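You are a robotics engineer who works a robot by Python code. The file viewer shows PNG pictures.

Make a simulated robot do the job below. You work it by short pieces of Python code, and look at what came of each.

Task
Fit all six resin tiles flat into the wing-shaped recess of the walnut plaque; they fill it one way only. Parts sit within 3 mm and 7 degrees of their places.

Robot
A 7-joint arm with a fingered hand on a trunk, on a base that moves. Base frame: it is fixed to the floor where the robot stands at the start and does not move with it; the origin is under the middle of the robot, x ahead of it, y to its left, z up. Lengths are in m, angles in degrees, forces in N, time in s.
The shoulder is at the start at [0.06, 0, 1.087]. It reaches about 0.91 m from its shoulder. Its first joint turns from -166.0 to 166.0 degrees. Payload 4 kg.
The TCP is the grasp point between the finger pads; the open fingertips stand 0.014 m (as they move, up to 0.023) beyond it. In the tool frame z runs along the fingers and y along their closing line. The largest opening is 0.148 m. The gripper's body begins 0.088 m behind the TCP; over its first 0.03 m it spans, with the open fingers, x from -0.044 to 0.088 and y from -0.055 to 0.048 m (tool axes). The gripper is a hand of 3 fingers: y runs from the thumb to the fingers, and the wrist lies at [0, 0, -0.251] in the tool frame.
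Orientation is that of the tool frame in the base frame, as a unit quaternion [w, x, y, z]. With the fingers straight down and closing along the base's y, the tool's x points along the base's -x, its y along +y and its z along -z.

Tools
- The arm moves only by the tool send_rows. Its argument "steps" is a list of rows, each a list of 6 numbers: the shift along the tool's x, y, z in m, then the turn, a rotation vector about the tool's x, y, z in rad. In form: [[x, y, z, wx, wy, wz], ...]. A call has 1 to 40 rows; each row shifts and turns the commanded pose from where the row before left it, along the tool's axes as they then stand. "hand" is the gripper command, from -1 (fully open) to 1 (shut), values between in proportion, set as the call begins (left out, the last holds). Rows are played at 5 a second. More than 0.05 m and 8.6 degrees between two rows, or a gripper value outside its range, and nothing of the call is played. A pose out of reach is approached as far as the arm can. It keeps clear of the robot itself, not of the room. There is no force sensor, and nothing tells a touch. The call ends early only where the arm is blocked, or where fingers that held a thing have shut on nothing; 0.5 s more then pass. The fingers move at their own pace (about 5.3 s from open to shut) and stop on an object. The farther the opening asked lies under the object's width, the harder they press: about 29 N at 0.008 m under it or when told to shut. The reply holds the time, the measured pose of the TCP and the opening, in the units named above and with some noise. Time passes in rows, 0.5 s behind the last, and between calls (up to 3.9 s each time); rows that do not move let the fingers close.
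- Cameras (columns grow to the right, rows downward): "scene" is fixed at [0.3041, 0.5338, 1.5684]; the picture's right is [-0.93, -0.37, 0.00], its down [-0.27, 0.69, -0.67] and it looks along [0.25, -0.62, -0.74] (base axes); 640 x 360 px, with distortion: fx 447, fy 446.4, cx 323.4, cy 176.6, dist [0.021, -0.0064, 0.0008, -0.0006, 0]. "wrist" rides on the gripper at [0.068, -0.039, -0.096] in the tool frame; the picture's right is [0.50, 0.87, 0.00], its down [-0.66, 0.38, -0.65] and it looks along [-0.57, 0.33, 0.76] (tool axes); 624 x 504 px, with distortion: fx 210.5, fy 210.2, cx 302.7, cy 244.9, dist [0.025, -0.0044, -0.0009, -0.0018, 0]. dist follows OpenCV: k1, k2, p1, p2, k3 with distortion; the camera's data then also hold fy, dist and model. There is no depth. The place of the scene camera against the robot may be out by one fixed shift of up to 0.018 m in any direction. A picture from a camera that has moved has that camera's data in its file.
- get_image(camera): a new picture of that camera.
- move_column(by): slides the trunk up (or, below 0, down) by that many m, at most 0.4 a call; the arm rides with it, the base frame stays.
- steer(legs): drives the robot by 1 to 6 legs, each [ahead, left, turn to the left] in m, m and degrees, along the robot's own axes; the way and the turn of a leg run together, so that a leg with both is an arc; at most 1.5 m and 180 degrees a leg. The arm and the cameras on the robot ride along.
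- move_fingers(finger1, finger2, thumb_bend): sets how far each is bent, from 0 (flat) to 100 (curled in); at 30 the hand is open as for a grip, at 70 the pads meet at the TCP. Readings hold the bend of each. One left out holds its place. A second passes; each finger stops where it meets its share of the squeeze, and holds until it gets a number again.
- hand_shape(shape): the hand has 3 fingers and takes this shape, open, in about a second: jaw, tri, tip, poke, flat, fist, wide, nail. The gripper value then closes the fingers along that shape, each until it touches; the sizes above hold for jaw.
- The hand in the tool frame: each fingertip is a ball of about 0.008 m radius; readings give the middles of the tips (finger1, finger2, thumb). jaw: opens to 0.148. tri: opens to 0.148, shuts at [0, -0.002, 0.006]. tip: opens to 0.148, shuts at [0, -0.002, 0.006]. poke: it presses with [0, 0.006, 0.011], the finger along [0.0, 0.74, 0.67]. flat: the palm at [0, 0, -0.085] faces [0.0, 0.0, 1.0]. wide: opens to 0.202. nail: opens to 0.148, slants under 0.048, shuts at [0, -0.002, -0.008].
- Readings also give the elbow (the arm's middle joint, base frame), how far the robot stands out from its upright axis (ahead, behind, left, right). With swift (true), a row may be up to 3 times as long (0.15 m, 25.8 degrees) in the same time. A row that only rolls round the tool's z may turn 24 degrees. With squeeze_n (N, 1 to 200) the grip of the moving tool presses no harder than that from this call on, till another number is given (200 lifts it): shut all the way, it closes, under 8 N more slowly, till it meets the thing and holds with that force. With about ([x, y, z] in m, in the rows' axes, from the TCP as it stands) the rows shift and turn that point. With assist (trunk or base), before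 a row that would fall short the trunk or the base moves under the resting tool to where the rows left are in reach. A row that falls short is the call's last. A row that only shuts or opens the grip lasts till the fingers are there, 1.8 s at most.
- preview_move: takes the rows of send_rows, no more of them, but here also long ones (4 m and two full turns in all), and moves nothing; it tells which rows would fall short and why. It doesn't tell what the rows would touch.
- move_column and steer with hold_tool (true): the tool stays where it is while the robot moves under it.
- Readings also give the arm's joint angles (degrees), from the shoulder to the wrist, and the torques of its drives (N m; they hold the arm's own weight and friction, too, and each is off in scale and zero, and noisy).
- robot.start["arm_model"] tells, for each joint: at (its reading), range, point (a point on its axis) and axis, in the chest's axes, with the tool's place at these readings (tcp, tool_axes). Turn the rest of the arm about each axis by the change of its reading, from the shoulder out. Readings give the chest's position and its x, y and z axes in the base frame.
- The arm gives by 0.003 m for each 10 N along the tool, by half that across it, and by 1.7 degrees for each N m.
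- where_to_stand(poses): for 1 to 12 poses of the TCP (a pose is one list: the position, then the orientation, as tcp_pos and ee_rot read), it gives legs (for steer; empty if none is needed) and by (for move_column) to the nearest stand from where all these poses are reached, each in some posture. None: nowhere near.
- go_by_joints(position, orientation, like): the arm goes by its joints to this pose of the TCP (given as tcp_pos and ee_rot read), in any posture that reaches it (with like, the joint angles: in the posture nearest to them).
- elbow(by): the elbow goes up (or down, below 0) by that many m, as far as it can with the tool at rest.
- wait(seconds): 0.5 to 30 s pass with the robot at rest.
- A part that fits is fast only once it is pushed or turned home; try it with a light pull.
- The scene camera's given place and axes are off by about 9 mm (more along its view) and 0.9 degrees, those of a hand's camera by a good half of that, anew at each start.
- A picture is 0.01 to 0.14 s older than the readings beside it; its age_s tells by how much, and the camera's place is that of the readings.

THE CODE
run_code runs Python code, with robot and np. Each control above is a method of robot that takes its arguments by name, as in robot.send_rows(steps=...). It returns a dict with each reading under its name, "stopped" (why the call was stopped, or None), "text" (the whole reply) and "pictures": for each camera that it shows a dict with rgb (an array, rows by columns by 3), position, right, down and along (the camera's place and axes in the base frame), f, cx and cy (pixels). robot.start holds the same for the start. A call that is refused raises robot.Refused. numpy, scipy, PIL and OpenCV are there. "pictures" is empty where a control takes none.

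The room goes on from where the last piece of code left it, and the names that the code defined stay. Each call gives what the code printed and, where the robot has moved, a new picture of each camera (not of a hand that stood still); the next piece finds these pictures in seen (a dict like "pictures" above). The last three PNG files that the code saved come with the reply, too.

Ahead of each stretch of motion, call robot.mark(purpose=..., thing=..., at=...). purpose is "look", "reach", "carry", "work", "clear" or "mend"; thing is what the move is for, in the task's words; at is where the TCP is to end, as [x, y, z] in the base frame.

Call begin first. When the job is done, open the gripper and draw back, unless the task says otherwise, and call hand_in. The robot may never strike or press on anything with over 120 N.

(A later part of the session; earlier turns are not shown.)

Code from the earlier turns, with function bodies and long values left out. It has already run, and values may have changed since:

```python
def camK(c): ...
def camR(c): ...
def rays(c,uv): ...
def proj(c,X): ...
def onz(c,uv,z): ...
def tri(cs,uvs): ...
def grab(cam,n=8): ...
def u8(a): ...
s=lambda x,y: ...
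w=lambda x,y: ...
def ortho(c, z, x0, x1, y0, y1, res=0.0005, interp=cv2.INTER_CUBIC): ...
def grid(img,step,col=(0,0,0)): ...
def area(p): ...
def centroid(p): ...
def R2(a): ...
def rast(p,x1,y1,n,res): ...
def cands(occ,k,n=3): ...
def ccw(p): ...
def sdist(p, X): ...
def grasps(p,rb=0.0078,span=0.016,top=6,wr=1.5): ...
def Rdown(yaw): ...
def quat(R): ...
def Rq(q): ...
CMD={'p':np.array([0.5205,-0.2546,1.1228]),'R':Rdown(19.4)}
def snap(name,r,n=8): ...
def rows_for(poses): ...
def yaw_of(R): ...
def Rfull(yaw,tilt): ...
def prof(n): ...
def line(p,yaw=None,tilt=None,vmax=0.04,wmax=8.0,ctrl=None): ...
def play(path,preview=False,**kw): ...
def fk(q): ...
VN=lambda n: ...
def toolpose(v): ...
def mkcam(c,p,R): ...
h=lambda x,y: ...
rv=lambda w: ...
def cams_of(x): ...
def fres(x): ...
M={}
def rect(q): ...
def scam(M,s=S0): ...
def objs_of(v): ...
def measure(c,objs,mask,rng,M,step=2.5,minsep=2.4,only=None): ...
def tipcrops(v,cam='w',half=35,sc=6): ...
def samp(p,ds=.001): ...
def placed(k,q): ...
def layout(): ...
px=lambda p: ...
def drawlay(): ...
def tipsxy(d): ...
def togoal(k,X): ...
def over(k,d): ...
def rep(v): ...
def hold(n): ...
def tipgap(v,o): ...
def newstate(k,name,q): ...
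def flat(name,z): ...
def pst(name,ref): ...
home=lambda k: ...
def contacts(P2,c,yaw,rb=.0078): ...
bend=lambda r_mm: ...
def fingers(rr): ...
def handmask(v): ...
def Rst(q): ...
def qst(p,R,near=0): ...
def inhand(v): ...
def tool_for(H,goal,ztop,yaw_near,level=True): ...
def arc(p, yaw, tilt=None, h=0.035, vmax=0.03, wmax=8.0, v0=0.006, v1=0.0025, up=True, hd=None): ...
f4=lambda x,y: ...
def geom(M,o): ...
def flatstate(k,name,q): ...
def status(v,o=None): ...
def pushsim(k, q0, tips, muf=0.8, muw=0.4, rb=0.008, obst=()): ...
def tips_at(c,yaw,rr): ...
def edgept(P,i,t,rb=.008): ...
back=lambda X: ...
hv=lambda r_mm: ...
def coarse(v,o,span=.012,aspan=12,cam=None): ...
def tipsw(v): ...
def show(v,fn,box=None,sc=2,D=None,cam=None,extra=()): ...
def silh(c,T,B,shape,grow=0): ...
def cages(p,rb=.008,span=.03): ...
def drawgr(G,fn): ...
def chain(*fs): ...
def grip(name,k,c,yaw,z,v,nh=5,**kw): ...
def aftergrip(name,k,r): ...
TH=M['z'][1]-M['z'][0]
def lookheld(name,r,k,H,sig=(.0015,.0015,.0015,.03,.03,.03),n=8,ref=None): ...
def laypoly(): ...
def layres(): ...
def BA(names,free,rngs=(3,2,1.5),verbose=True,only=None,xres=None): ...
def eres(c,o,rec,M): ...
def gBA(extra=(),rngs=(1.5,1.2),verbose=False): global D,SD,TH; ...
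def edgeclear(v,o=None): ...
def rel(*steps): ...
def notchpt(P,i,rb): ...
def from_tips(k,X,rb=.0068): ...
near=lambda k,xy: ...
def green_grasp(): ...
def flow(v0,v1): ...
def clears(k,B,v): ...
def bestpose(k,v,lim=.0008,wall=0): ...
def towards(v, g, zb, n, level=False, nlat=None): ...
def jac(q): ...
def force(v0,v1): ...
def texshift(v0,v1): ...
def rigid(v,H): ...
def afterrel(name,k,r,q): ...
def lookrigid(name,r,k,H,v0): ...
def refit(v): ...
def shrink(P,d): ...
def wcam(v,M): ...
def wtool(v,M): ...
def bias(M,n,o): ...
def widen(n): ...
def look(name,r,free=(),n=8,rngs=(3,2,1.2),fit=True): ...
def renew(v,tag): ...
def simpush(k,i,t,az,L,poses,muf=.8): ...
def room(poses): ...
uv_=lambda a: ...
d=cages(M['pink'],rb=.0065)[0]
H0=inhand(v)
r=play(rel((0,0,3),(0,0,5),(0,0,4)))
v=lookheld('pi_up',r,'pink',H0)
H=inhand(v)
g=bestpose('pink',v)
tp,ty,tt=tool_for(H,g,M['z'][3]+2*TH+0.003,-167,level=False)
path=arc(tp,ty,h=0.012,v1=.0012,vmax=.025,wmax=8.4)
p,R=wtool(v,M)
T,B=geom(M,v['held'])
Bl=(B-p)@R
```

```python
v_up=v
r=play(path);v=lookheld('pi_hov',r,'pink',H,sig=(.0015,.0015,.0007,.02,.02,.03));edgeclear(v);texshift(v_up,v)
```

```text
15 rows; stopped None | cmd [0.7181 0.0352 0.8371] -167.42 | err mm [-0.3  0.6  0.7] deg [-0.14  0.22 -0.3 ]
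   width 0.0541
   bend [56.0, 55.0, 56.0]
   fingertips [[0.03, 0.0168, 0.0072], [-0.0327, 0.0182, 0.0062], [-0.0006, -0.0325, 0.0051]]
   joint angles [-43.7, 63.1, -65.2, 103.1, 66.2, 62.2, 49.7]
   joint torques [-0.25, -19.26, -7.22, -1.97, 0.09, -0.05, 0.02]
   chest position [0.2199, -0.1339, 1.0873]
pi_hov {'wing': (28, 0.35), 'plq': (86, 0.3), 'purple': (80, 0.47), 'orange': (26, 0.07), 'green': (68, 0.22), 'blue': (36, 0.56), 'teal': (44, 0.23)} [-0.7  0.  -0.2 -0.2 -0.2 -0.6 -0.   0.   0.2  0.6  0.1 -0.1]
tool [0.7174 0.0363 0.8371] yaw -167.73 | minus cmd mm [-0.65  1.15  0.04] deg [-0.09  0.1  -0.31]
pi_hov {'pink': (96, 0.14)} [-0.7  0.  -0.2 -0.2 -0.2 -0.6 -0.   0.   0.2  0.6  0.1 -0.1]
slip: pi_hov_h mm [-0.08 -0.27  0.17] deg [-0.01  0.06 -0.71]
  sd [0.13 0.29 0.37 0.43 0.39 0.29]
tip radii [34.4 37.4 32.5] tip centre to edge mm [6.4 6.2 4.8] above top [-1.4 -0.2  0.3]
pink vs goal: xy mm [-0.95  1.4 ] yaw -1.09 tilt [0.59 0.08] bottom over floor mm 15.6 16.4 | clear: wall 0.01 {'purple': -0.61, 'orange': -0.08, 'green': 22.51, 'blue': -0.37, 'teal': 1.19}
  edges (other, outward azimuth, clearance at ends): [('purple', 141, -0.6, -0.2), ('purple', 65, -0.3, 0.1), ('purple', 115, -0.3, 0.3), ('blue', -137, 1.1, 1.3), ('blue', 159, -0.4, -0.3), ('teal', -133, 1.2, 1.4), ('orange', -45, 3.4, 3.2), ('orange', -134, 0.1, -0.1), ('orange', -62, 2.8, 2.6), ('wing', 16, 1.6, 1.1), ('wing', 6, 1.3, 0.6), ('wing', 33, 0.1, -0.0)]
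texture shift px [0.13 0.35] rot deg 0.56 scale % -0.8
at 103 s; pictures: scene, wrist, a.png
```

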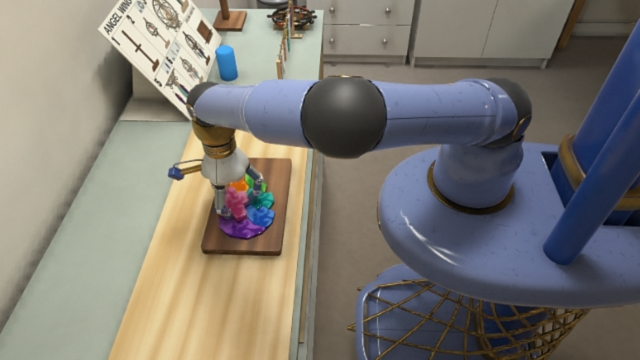

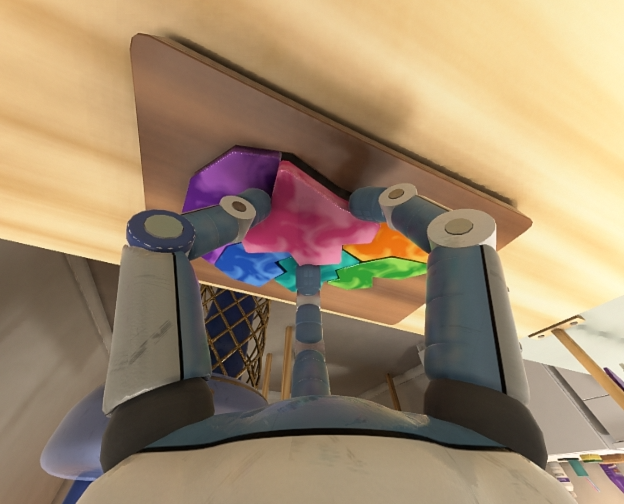

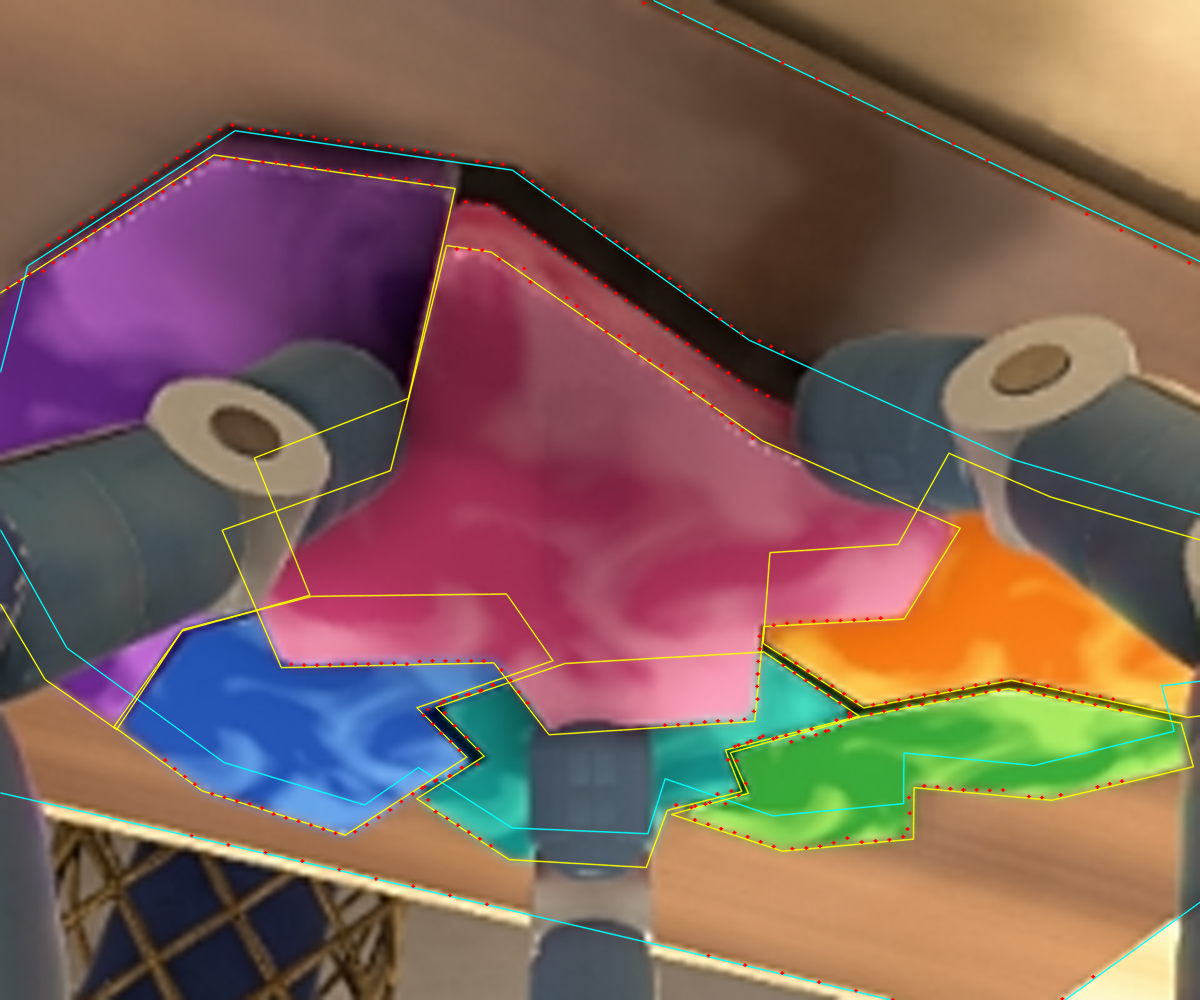

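```python
v_hov=v;g=bestpose('pink',v)
r=play(towards(v,g,.0138,4,nlat=3));v=lookrigid('pi_low0',r,'pink',inhand(v),v);refit(v)
```

```text
best [-0.2085  0.535  -0.0723] min clear wall 0.28957012138024574 tiles 0.23535301094074534
move mm [ 0.7499 -0.9864 -2.1807] deg 1.0156986747533268
4 rows; stopped None | cmd [0.7188 0.0342 0.8349] -166.4 | err mm [-1.2  0.1  0.8] deg [-0.03  0.23 -0.16]
   width 0.0548
   bend [56.0, 55.0, 56.0]
   fingertips [[0.03, 0.0168, 0.0072], [-0.0327, 0.0182, 0.0062], [-0.0006, -0.0325, 0.0051]]
   joint angles [-43.4, 63.0, -64.8, 103.2, 66.1, 61.9, 48.3]
   joint torques [0.05, -18.37, -7.09, -2.32, -0.04, 0.07, 0.06]
   chest position [0.2199, -0.1339, 1.0873]
pi_low0 {'wing': (29, 0.27), 'plq': (88, 0.38), 'purple': (85, 0.38), 'orange': (27, 0.12), 'green': (69, 0.21), 'blue': (36, 0.48), 'teal': (44, 0.21)} [-0.4 -0.4 -0.2 -0.9 -0.4 -0.2 -0.1  0.   0.3  0.7  0.1 -0.1]
tool [0.7175 0.0346 0.8353] yaw -166.49 | minus cmd mm [-1.37  0.35  0.43] deg [-0.08  0.16 -0.09]
pink vs goal: xy mm [-0.92 -0.4 ] yaw 0.15 tilt [0.6  0.15] bottom over floor mm 13.8 14.6 | clear: wall 1.34 {'purple': 0.71, 'orange': -0.64, 'green': 21.08, 'blue': -0.99, 'teal': -0.27}
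  edges (other, outward azimuth, clearance at ends): [('purple', 141, 0.8, 0.7), ('purple', 65, 2.1, 2.0), ('purple', 115, 1.2, 1.2), ('blue', -135, -1.0, -0.2), ('blue', 160, 0.5, 0.9), ('teal', -132, -0.3, 0.5), ('orange', -44, 1.6, 1.7), ('orange', -133, -0.7, -0.5), ('orange', -61, 1.2, 1.3), ('wing', 17, 1.3, 1.4), ('wing', 7, 1.4, 1.5), ('wing', 35, 1.4, 1.4)]
texture shift px [0.21 0.17] rot deg -0.18 scale % 0.15
force on hand N [0.3 0.1 0.2]
tips over neighbour top [12.6 13.8 14.8]
pi_low0 {'pink': (94, 0.16)} [-0.4 -0.4 -0.2 -0.9 -0.4 -0.2 -0.1  0.   0.3  0.7  0.1 -0.1]
pi_low0_h mm [ 0.03 -0.19  0.06] deg [0.   0.06 0.05]
pink vs goal: xy mm [-0.89 -0.58] yaw 0.2 tilt [0.6  0.21] bottom over floor mm 13.8 14.7 | clear: wall 1.36 {'purple': 0.83, 'orange': -0.75, 'green': 20.93, 'blue': -1.14, 'teal': -0.4}
  edges (other, outward azimuth, clearance at ends): [('purple', 141, 0.9, 0.8), ('purple', 65, 2.3, 2.2), ('purple', 115, 1.4, 1.4), ('blue', -135, -1.2, -0.4), ('blue', 160, 0.6, 1.0), ('teal', -132, -0.4, 0.4), ('orange', -44, 1.4, 1.5), ('orange', -133, -0.8, -0.6), ('orange', -61, 1.0, 1.2), ('wing', 17, 1.4, 1.4), ('wing', 7, 1.4, 1.5), ('wing', 35, 1.5, 1.6)]
at 104 s; pictures: scene, wrist, a.png
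```

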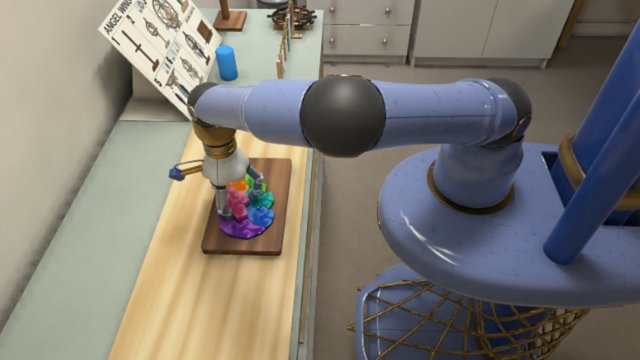

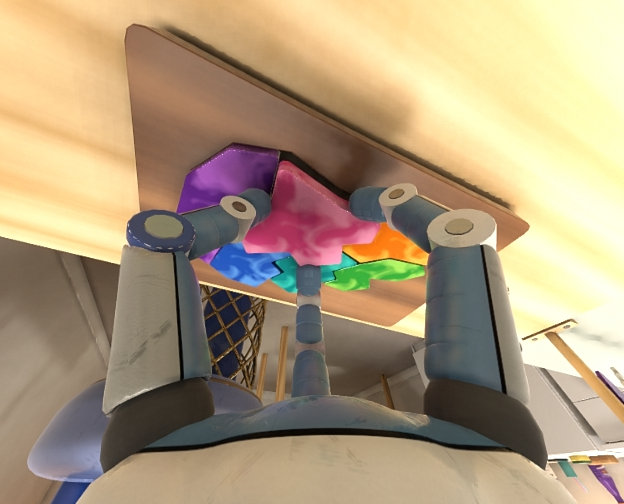

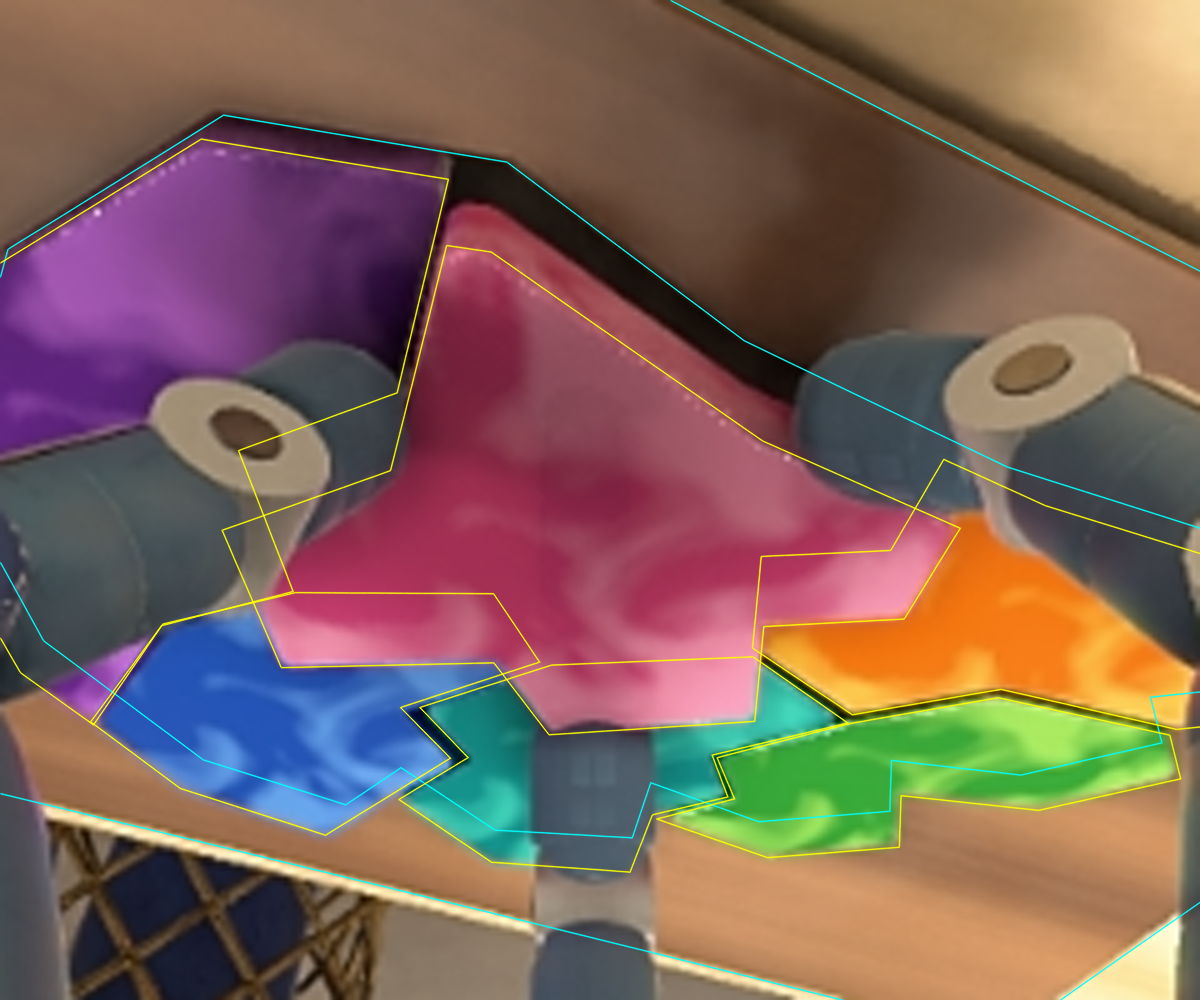

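```python
r=play(towards(v,g,.0128,3,nlat=2));v=lookrigid('pi_low1',r,'pink',inhand(v),v);refit(v)
```

```text
move mm [ 0.7353  0.9832 -1.4454] deg -0.2689620541605216
3 rows; stopped None | cmd [0.7196 0.0352 0.8334] -166.67 | err mm [-1.9  0.3  0.6] deg [-0.14  0.21  0.11]
   width 0.0548
   bend [56.0, 55.0, 56.0]
   fingertips [[0.03, 0.0168, 0.0072], [-0.0327, 0.0182, 0.0062], [-0.0006, -0.0325, 0.0051]]
   joint angles [-43.5, 63.1, -64.7, 103.2, 66.2, 61.8, 48.5]
   joint torques [0.14, -18.44, -6.81, -2.27, 0.08, -0.04, 0.03]
   chest position [0.2199, -0.1339, 1.0873]
pi_low1 {'wing': (28, 0.29), 'plq': (88, 0.45), 'purple': (84, 0.42), 'orange': (27, 0.13), 'green': (68, 0.23), 'blue': (37, 0.54), 'teal': (44, 0.22)} [-0.5 -0.1  0.4 -0.5 -0.5  0.3 -0.1  0.   0.3  0.6  0.1 -0.1]
tool [0.7173 0.0359 0.8344] yaw -166.53 | minus cmd mm [-2.32  0.73  1.  ] deg [-0.11  0.15  0.14]
pink vs goal: xy mm [-1.1   0.78] yaw 0.16 tilt [0.57 0.2 ] bottom over floor mm 12.9 13.8 | clear: wall 0.93 {'purple': -0.18, 'orange': 0.08, 'green': 22.06, 'blue': -0.34, 'teal': 0.47}
  edges (other, outward azimuth, clearance at ends): [('purple', 141, -0.1, -0.2), ('purple', 65, 1.2, 1.1), ('purple', 115, 0.1, 0.1), ('blue', -135, -0.4, 0.4), ('blue', 160, -0.1, 0.3), ('teal', -132, 0.4, 1.3), ('orange', -44, 2.5, 2.6), ('orange', -133, 0.1, 0.2), ('orange', -61, 2.3, 2.5), ('wing', 17, 1.2, 1.2), ('wing', 7, 1.5, 1.6), ('wing', 35, 0.9, 0.9)]
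texture shift px [0.01 0.02] rot deg 0.0 scale % 0.03
force on hand N [-0.5 -0.2  1.1]
tips over neighbour top [11.8 13.  13.9]
pi_low1 {'pink': (95, 0.19)} [-0.5 -0.1  0.4 -0.5 -0.5  0.3 -0.1  0.   0.3  0.6  0.1 -0.1]
pi_low1_h mm [ 0.02 -0.09  0.04] deg [-0.01 -0.01 -0.07]
pink vs goal: xy mm [-1.08  0.69] yaw 0.09 tilt [0.56 0.19] bottom over floor mm 13.0 13.9 | clear: wall 0.94 {'purple': -0.1, 'orange': -0.0, 'green': 21.98, 'blue': -0.34, 'teal': 0.43}
  edges (other, outward azimuth, clearance at ends): [('purple', 141, -0.1, -0.1), ('purple', 65, 1.2, 1.1), ('purple', 115, 0.2, 0.2), ('blue', -136, -0.4, 0.4), ('blue', 160, -0.0, 0.4), ('teal', -132, 0.4, 1.2), ('orange', -44, 2.5, 2.5), ('orange', -133, -0.0, 0.1), ('orange', -61, 2.2, 2.3), ('wing', 17, 1.2, 1.3), ('wing', 7, 1.4, 1.5), ('wing', 35, 0.9, 0.9)]
at 105 s; pictures: scene, wrist, a.png
```

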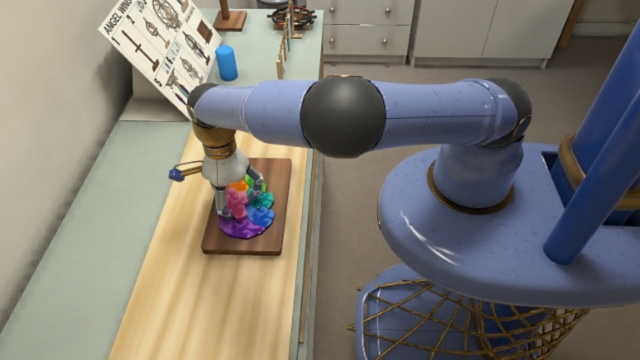

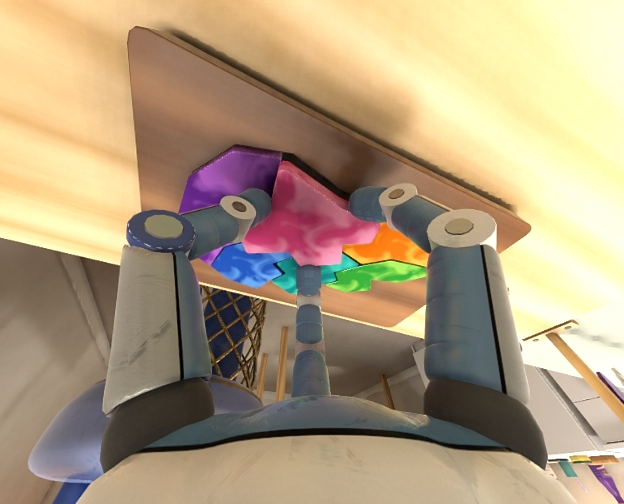

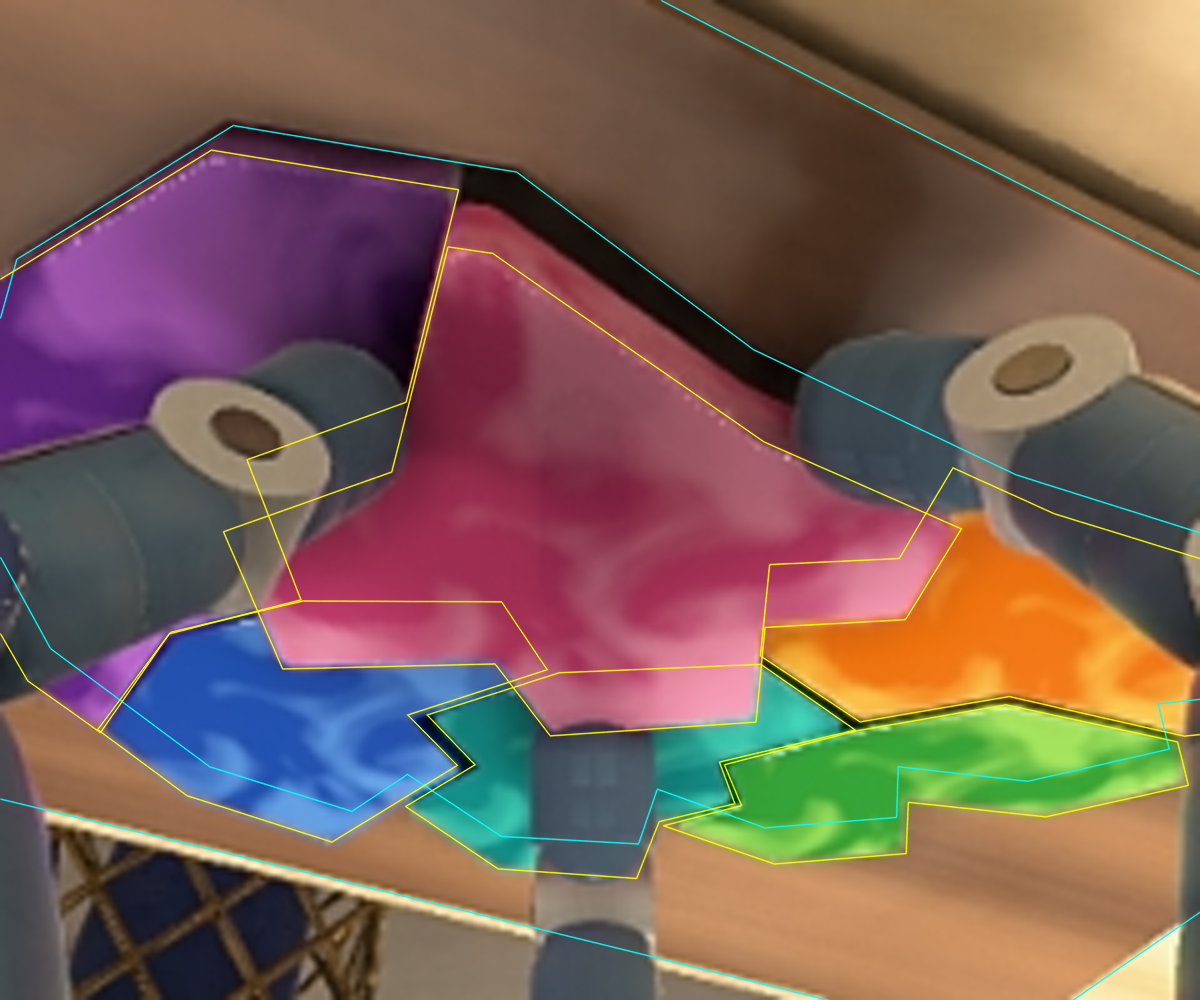

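```python
r=play(rel((0.2,0,-0.7),(0,0,-1.0),(0,0,-1.0),(0,0,-0.6)));v=lookrigid('pi_low2',r,'pink',inhand(v),v);refit(v)
```

```text
4 rows; stopped None | cmd [0.7198 0.0352 0.8301] -166.67 | err mm [-1.4  0.3  1.7] deg [-0.14  0.21  0.11]
   width 0.0548
   bend [56.0, 55.0, 56.0]
   fingertips [[0.03, 0.0168, 0.0072], [-0.0327, 0.0182, 0.0062], [-0.0006, -0.0325, 0.0051]]
   joint angles [-43.2, 63.4, -64.4, 102.9, 66.4, 61.6, 48.4]
   joint torques [-0.14, -19.41, -6.99, -1.97, 0.03, 0.01, -0.01]
   chest position [0.2199, -0.1339, 1.0873]
pi_low2 {'wing': (28, 0.22), 'plq': (85, 0.35), 'purple': (83, 0.41), 'orange': (27, 0.15), 'green': (68, 0.23), 'blue': (38, 0.51), 'teal': (47, 0.27)} [-0.5 -0.2  0.1 -1.2  0.   0.3 -0.1  0.   0.2  0.7  0.1 -0.1]
tool [0.7184 0.0358 0.8318] yaw -166.47 | minus cmd mm [-1.4   0.57  1.67] deg [-0.16  0.15  0.2 ]
pink vs goal: xy mm [0.04 0.52] yaw 0.14 tilt [0.51 0.19] bottom over floor mm 10.4 11.2 | clear: wall 0.13 {'purple': 0.81, 'orange': 0.66, 'green': 22.3, 'blue': 0.33, 'teal': 1.04}
  edges (other, outward azimuth, clearance at ends): [('purple', 141, 0.9, 0.9), ('purple', 65, 0.9, 0.8), ('purple', 115, 0.8, 0.8), ('blue', -136, 0.3, 1.1), ('blue', 160, 1.1, 1.5), ('teal', -132, 1.0, 1.8), ('orange', -44, 1.5, 1.6), ('orange', -133, 0.7, 0.8), ('orange', -61, 1.6, 1.7), ('wing', 17, 0.2, 0.2), ('wing', 7, 0.4, 0.5), ('wing', 35, 0.1, 0.1)]
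texture shift px [0.01 0.  ] rot deg -0.01 scale % 0.06
force on hand N [ 0.5  0.1 -1.2]
tips over neighbour top [ 9.1 10.3 11.2]
pi_low2 {'pink': (98, 0.14)} [-0.5 -0.2  0.1 -1.2  0.   0.3 -0.1  0.   0.2  0.7  0.1 -0.1]
pi_low2_h mm [0.05 0.13 0.02] deg [-0.01  0.06  0.17]
pink vs goal: xy mm [0.09 0.66] yaw 0.32 tilt [0.5  0.24] bottom over floor mm 10.4 11.2 | clear: wall -0.01 {'purple': 0.62, 'orange': 0.85, 'green': 22.46, 'blue': 0.32, 'teal': 1.14}
  edges (other, outward azimuth, clearance at ends): [('purple', 141, 0.9, 0.8), ('purple', 65, 0.9, 0.7), ('purple', 115, 0.7, 0.6), ('blue', -135, 0.3, 1.2), ('blue', 160, 1.1, 1.5), ('teal', -132, 1.1, 2.0), ('orange', -44, 1.5, 1.6), ('orange', -133, 0.8, 1.0), ('orange', -61, 1.7, 1.8), ('wing', 17, -0.0, 0.1), ('wing', 7, 0.3, 0.5), ('wing', 35, 0.1, 0.1)]
at 106 s; pictures: scene, wrist, a.png
```

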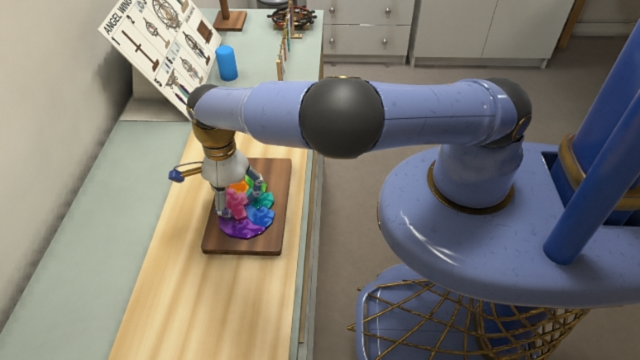

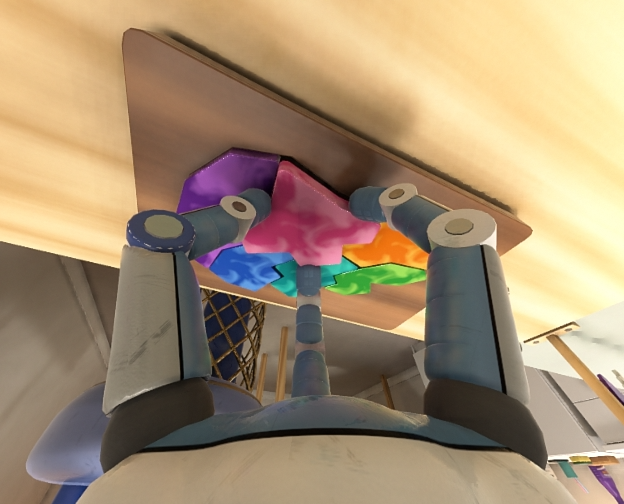

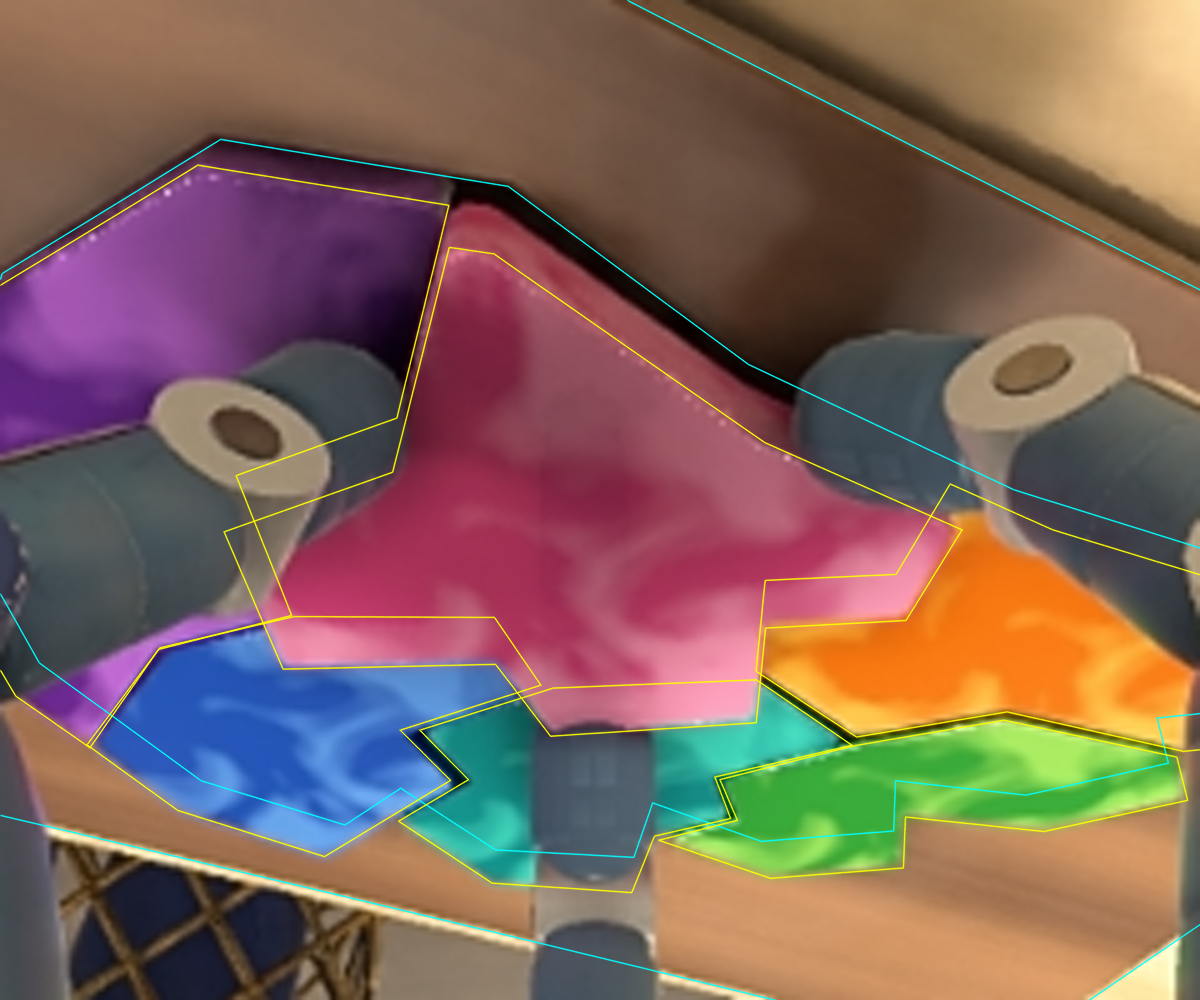

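```python
r=play(rel((-0.5,-0.05,-0.4),(-0.5,-0.05,-0.3)));v=lookrigid('pi_low3',r,'pink',inhand(v),v);refit(v)
```

```text
2 rows; stopped None | cmd [0.7188 0.0351 0.8294] -166.67 | err mm [-1.9 -0.2  0.3] deg [-0.14  0.21  0.11]
   width 0.0547
   bend [56.0, 55.0, 56.0]
   fingertips [[0.03, 0.0168, 0.0072], [-0.0314, 0.0184, 0.0051], [-0.0006, -0.0325, 0.0051]]
   joint angles [-43.3, 63.3, -64.3, 103.2, 66.4, 61.4, 48.3]
   joint torques [0.08, -17.84, -5.6, -1.29, -0.13, 0.14, -0.02]
   chest position [0.2198, -0.1339, 1.0874]
pi_low3 {'wing': (28, 0.24), 'plq': (88, 0.25), 'purple': (71, 0.3), 'orange': (27, 0.16), 'green': (69, 0.2), 'blue': (37, 0.48), 'teal': (47, 0.34)} [-0.5 -0.3  0.8 -1.2  0.   0.5 -0.1  0.   0.4  0.7  0.1 -0.1]
tool [0.7169 0.0353 0.8311] yaw -166.46 | minus cmd mm [-1.83  0.17  1.68] deg [-0.18  0.17  0.21]
pink vs goal: xy mm [-1.34  0.15] yaw 0.33 tilt [0.48 0.26] bottom over floor mm 9.7 10.5 | clear: wall 1.5 {'purple': 0.01, 'orange': -0.49, 'green': 21.4, 'blue': -1.08, 'teal': -0.22}
  edges (other, outward azimuth, clearance at ends): [('purple', 141, 0.1, -0.0), ('purple', 65, 2.0, 1.8), ('purple', 115, 0.5, 0.5), ('blue', -135, -1.1, -0.2), ('blue', 160, -0.1, 0.4), ('teal', -132, -0.3, 0.7), ('orange', -44, 2.1, 2.3), ('orange', -133, -0.5, -0.3), ('orange', -61, 1.9, 2.0), ('wing', 17, 1.5, 1.6), ('wing', 7, 1.8, 2.0), ('wing', 35, 1.5, 1.6)]
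texture shift px [ 0.13 -0.04] rot deg -0.04 scale % 0.22
force on hand N [0.7 0.3 4.2]
tips over neighbour top [ 8.5 10.8 10.5]
pi_low3 {'pink': (97, 0.17)} [-0.5 -0.3  0.8 -1.2  0.   0.5 -0.1  0.   0.4  0.7  0.1 -0.1]
pi_low3_h mm [ 0.15 -0.08  0.16] deg [-0.04  0.19  0.01]
pink vs goal: xy mm [-1.19  0.07] yaw 0.34 tilt [0.44 0.45] bottom over floor mm 9.8 10.8 | clear: wall 1.42 {'purple': 0.14, 'orange': -0.47, 'green': 21.37, 'blue': -1.07, 'teal': -0.21}
  edges (other, outward azimuth, clearance at ends): [('purple', 141, 0.3, 0.1), ('purple', 65, 2.0, 1.8), ('purple', 115, 0.7, 0.6), ('blue', -135, -1.1, -0.2), ('blue', 160, 0.1, 0.5), ('teal', -132, -0.2, 0.7), ('orange', -44, 2.0, 2.2), ('orange', -133, -0.5, -0.3), ('orange', -61, 1.8, 1.9), ('wing', 17, 1.4, 1.6), ('wing', 7, 1.7, 1.9), ('wing', 35, 1.5, 1.5)]
at 106 s; pictures: scene, wrist, a.png
```

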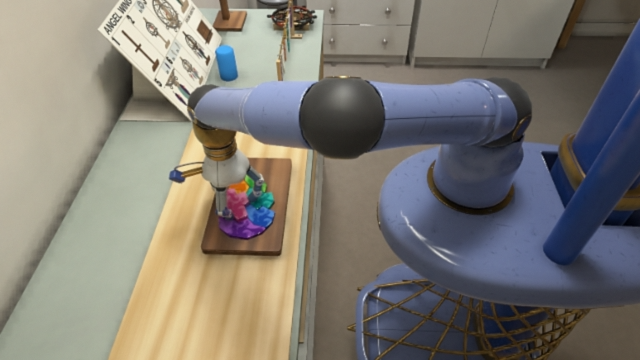

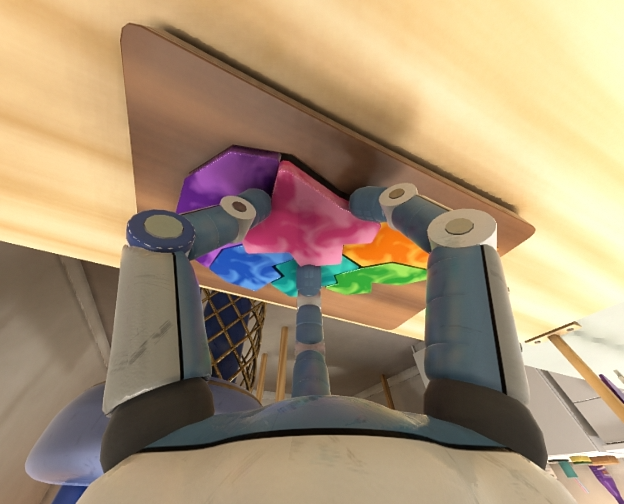

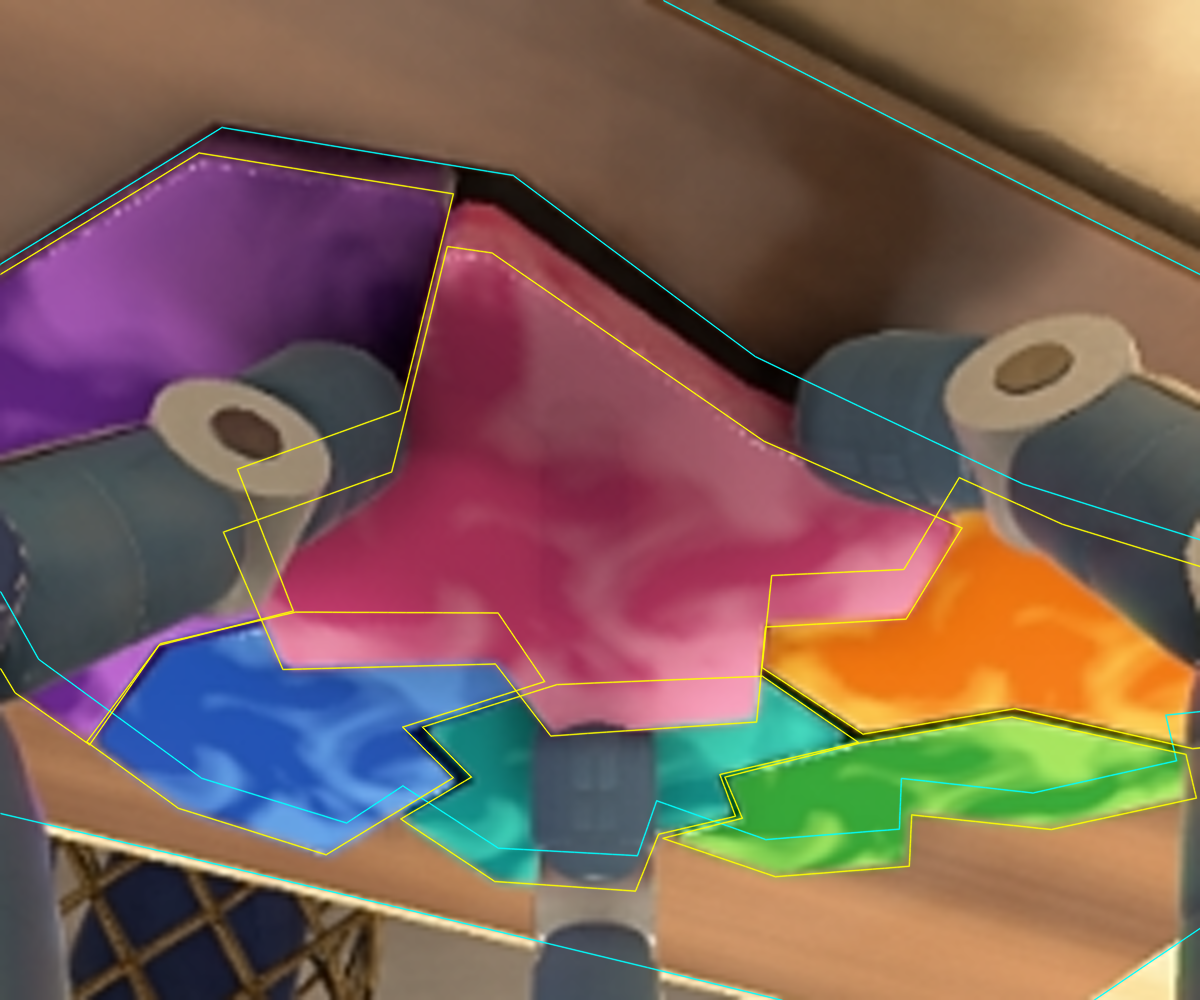

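```python
robot.mark(purpose='clear',thing='pink resin tile',at=[round(float(x),4) for x in CMD['p']])
v_pre=v;r=play(hold(1),hand=hv(45));v=afterrel('pi_rel','pink',r,M[v['held'][1]])
```

```text
1 rows; stopped None | cmd [0.7188 0.0351 0.8294] -166.67 | err mm [-2.1  0.1  0.7] deg [-0.28  0.43  0.11]
   width 0.0782
   bend [50.0, 48.0, 49.0]
   fingertips [[0.0386, 0.0221, 0.0061], [-0.042, 0.024, 0.0064], [0.0003, -0.0473, 0.0059]]
   joint angles [-43.3, 63.4, -64.4, 103.1, 66.2, 61.6, 48.5]
   joint torques [0.08, -16.19, -5.74, -1.53, -0.14, 0.17, 0.04]
   chest position [0.2198, -0.1339, 1.0873]
pi_rel {'plq': (93, 0.12), 'purple': (135, 0.41), 'orange': (51, 0.13), 'green': (80, 0.31), 'blue': (85, 0.66), 'teal': (67, 0.33)} [-0.   0.3  0.9 -0.5  0.3 -0.7 -0.2  0.   0.3  0.5 -0.1 -0.2]
tool [0.7171 0.0357 0.8315] yaw -166.58 | minus cmd mm [-1.68  0.56  2.09] deg [-0.3   0.36  0.09]
pi_rel {'pink': (140, 0.22)} [-0.   0.3  0.9 -0.5  0.3 -0.7 -0.2  0.   0.3  0.5 -0.1 -0.2]
pink vs goal: xy mm [-0.07  0.39] yaw 0.1 tilt [] bottom over floor mm 0.0 0.0 | clear: wall 0.32 {'purple': 0.98, 'orange': 0.41, 'green': 22.04, 'blue': 0.14, 'teal': 0.82}
  edges (other, outward azimuth, clearance at ends): [('purple', 141, 1.0, 1.0), ('purple', 65, 1.1, 1.1), ('purple', 115, 1.0, 1.0), ('blue', -136, 0.1, 0.9), ('blue', 160, 1.1, 1.5), ('teal', -132, 0.8, 1.6), ('orange', -44, 1.4, 1.5), ('orange', -133, 0.4, 0.5), ('orange', -61, 1.4, 1.5), ('wing', 17, 0.3, 0.4), ('wing', 7, 0.5, 0.5), ('wing', 35, 0.3, 0.3)]
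tip radii [44.5 48.4 47.3] tip centre to edge mm [13.5 17.8 16.7] above top [ 9.8 10.1 10.1]
pi_rel {'pink': (141, 0.48)} [-0.   0.3  0.9 -0.5  0.3 -0.7 -0.2  0.   0.3  0.5 -0.1 -0.2]
free fit: pink vs goal: xy mm [ 0.34 -0.58] yaw -1.28 tilt [2.97 1.4 ] bottom over floor mm -1.9 3.0 | clear: wall -0.27 {'purple': 0.49, 'orange': -0.55, 'green': 21.61, 'blue': 0.96, 'teal': 0.83}
at 108 s; pictures: scene, wrist, a.png
```

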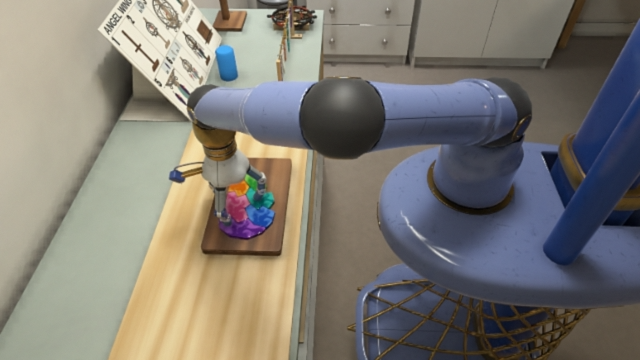

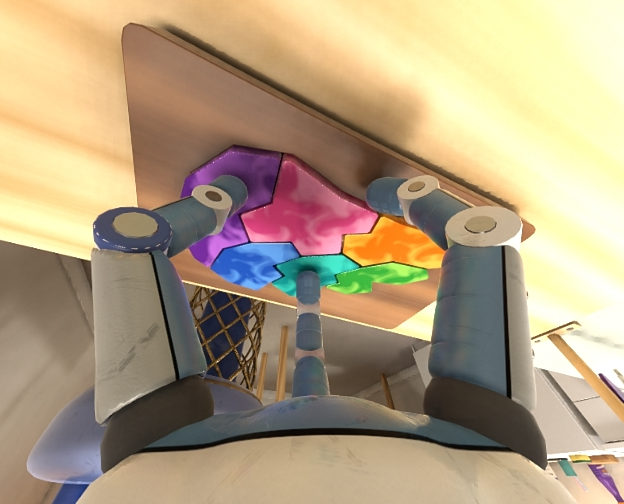

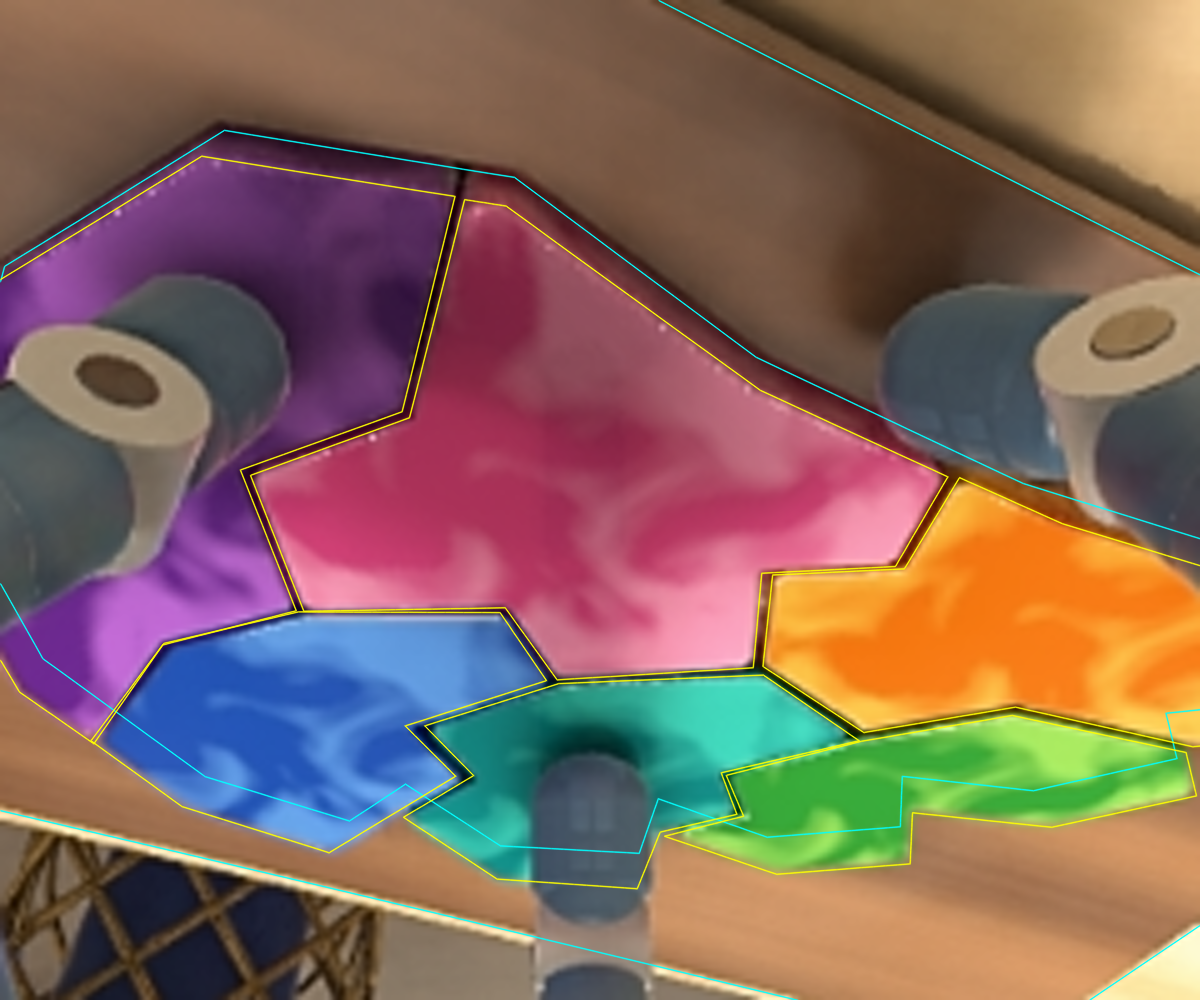

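```python
fr=renew(v,'d')
from PIL import Image
print(v.keys())
im=np.mean([robot.get_image(camera='wrist')['pictures']['wrist']['rgb'].astype(float) for _ in range(8)],0)
Image.fromarray(im.clip(0,255).astype(np.uint8)).crop((170,130,460,310)).resize((1450,900),Image.LANCZOS).save('b.png')
```

```text
pi_rel {'plq': (93, 0.34), 'purple': (132, 0.25), 'orange': (51, 0.07), 'green': (80, 0.14), 'blue': (85, 0.2), 'teal': (64, 0.27), 'pink': (140, 0.25)} [-0.3  0.3  0.9 -0.8 -0.2  0.9 -0.1  0.1  0.2  0.1 -0.1 -0. ]
purple vs goal: xy mm [-0.42  0.65] yaw 0.05 tilt [] bottom over floor mm 0.0 0.0 | clear: wall -0.37 {'orange': 54.27, 'green': 73.28, 'blue': 0.47, 'teal': 28.6, 'pink': 1.04}
orange vs goal: xy mm [0.39 0.23] yaw -0.01 tilt [] bottom over floor mm 0.0 0.0 | clear: wall -0.13 {'purple': 54.63, 'green': 1.37, 'blue': 31.36, 'teal': 1.31, 'pink': 0.66}
green vs goal: xy mm [-0.   -0.34] yaw 0.08 tilt [] bottom over floor mm 0.0 0.0 | clear: wall 0.09 {'purple': 73.36, 'orange': 1.37, 'blue': 35.36, 'teal': -0.14, 'pink': 21.51}
blue vs goal: xy mm [-0.25  0.45] yaw -1.44 tilt [] bottom over floor mm 0.0 0.0 | clear: wall -0.02 {'purple': 0.48, 'orange': 31.67, 'green': 35.3, 'teal': 0.33, 'pink': 0.76}
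teal vs goal: xy mm [ 0.03 -0.15] yaw -1.63 tilt [] bottom over floor mm 0.0 0.0 | clear: wall 0.06 {'purple': 28.5, 'orange': 1.33, 'green': -0.12, 'blue': 0.33, 'pink': 0.96}
pink vs goal: xy mm [-0.26  0.44] yaw 0.26 tilt [] bottom over floor mm 0.0 0.0 | clear: wall 0.4 {'purple': 1.04, 'orange': 0.65, 'green': 21.82, 'blue': 0.75, 'teal': 0.96}
dict_keys(['name', 'w', 's', 'r', 'p', 'R', 'tp', 'tR', 'on', 'in', 'held', 'D'])
at 108 s; pictures: b.png
```

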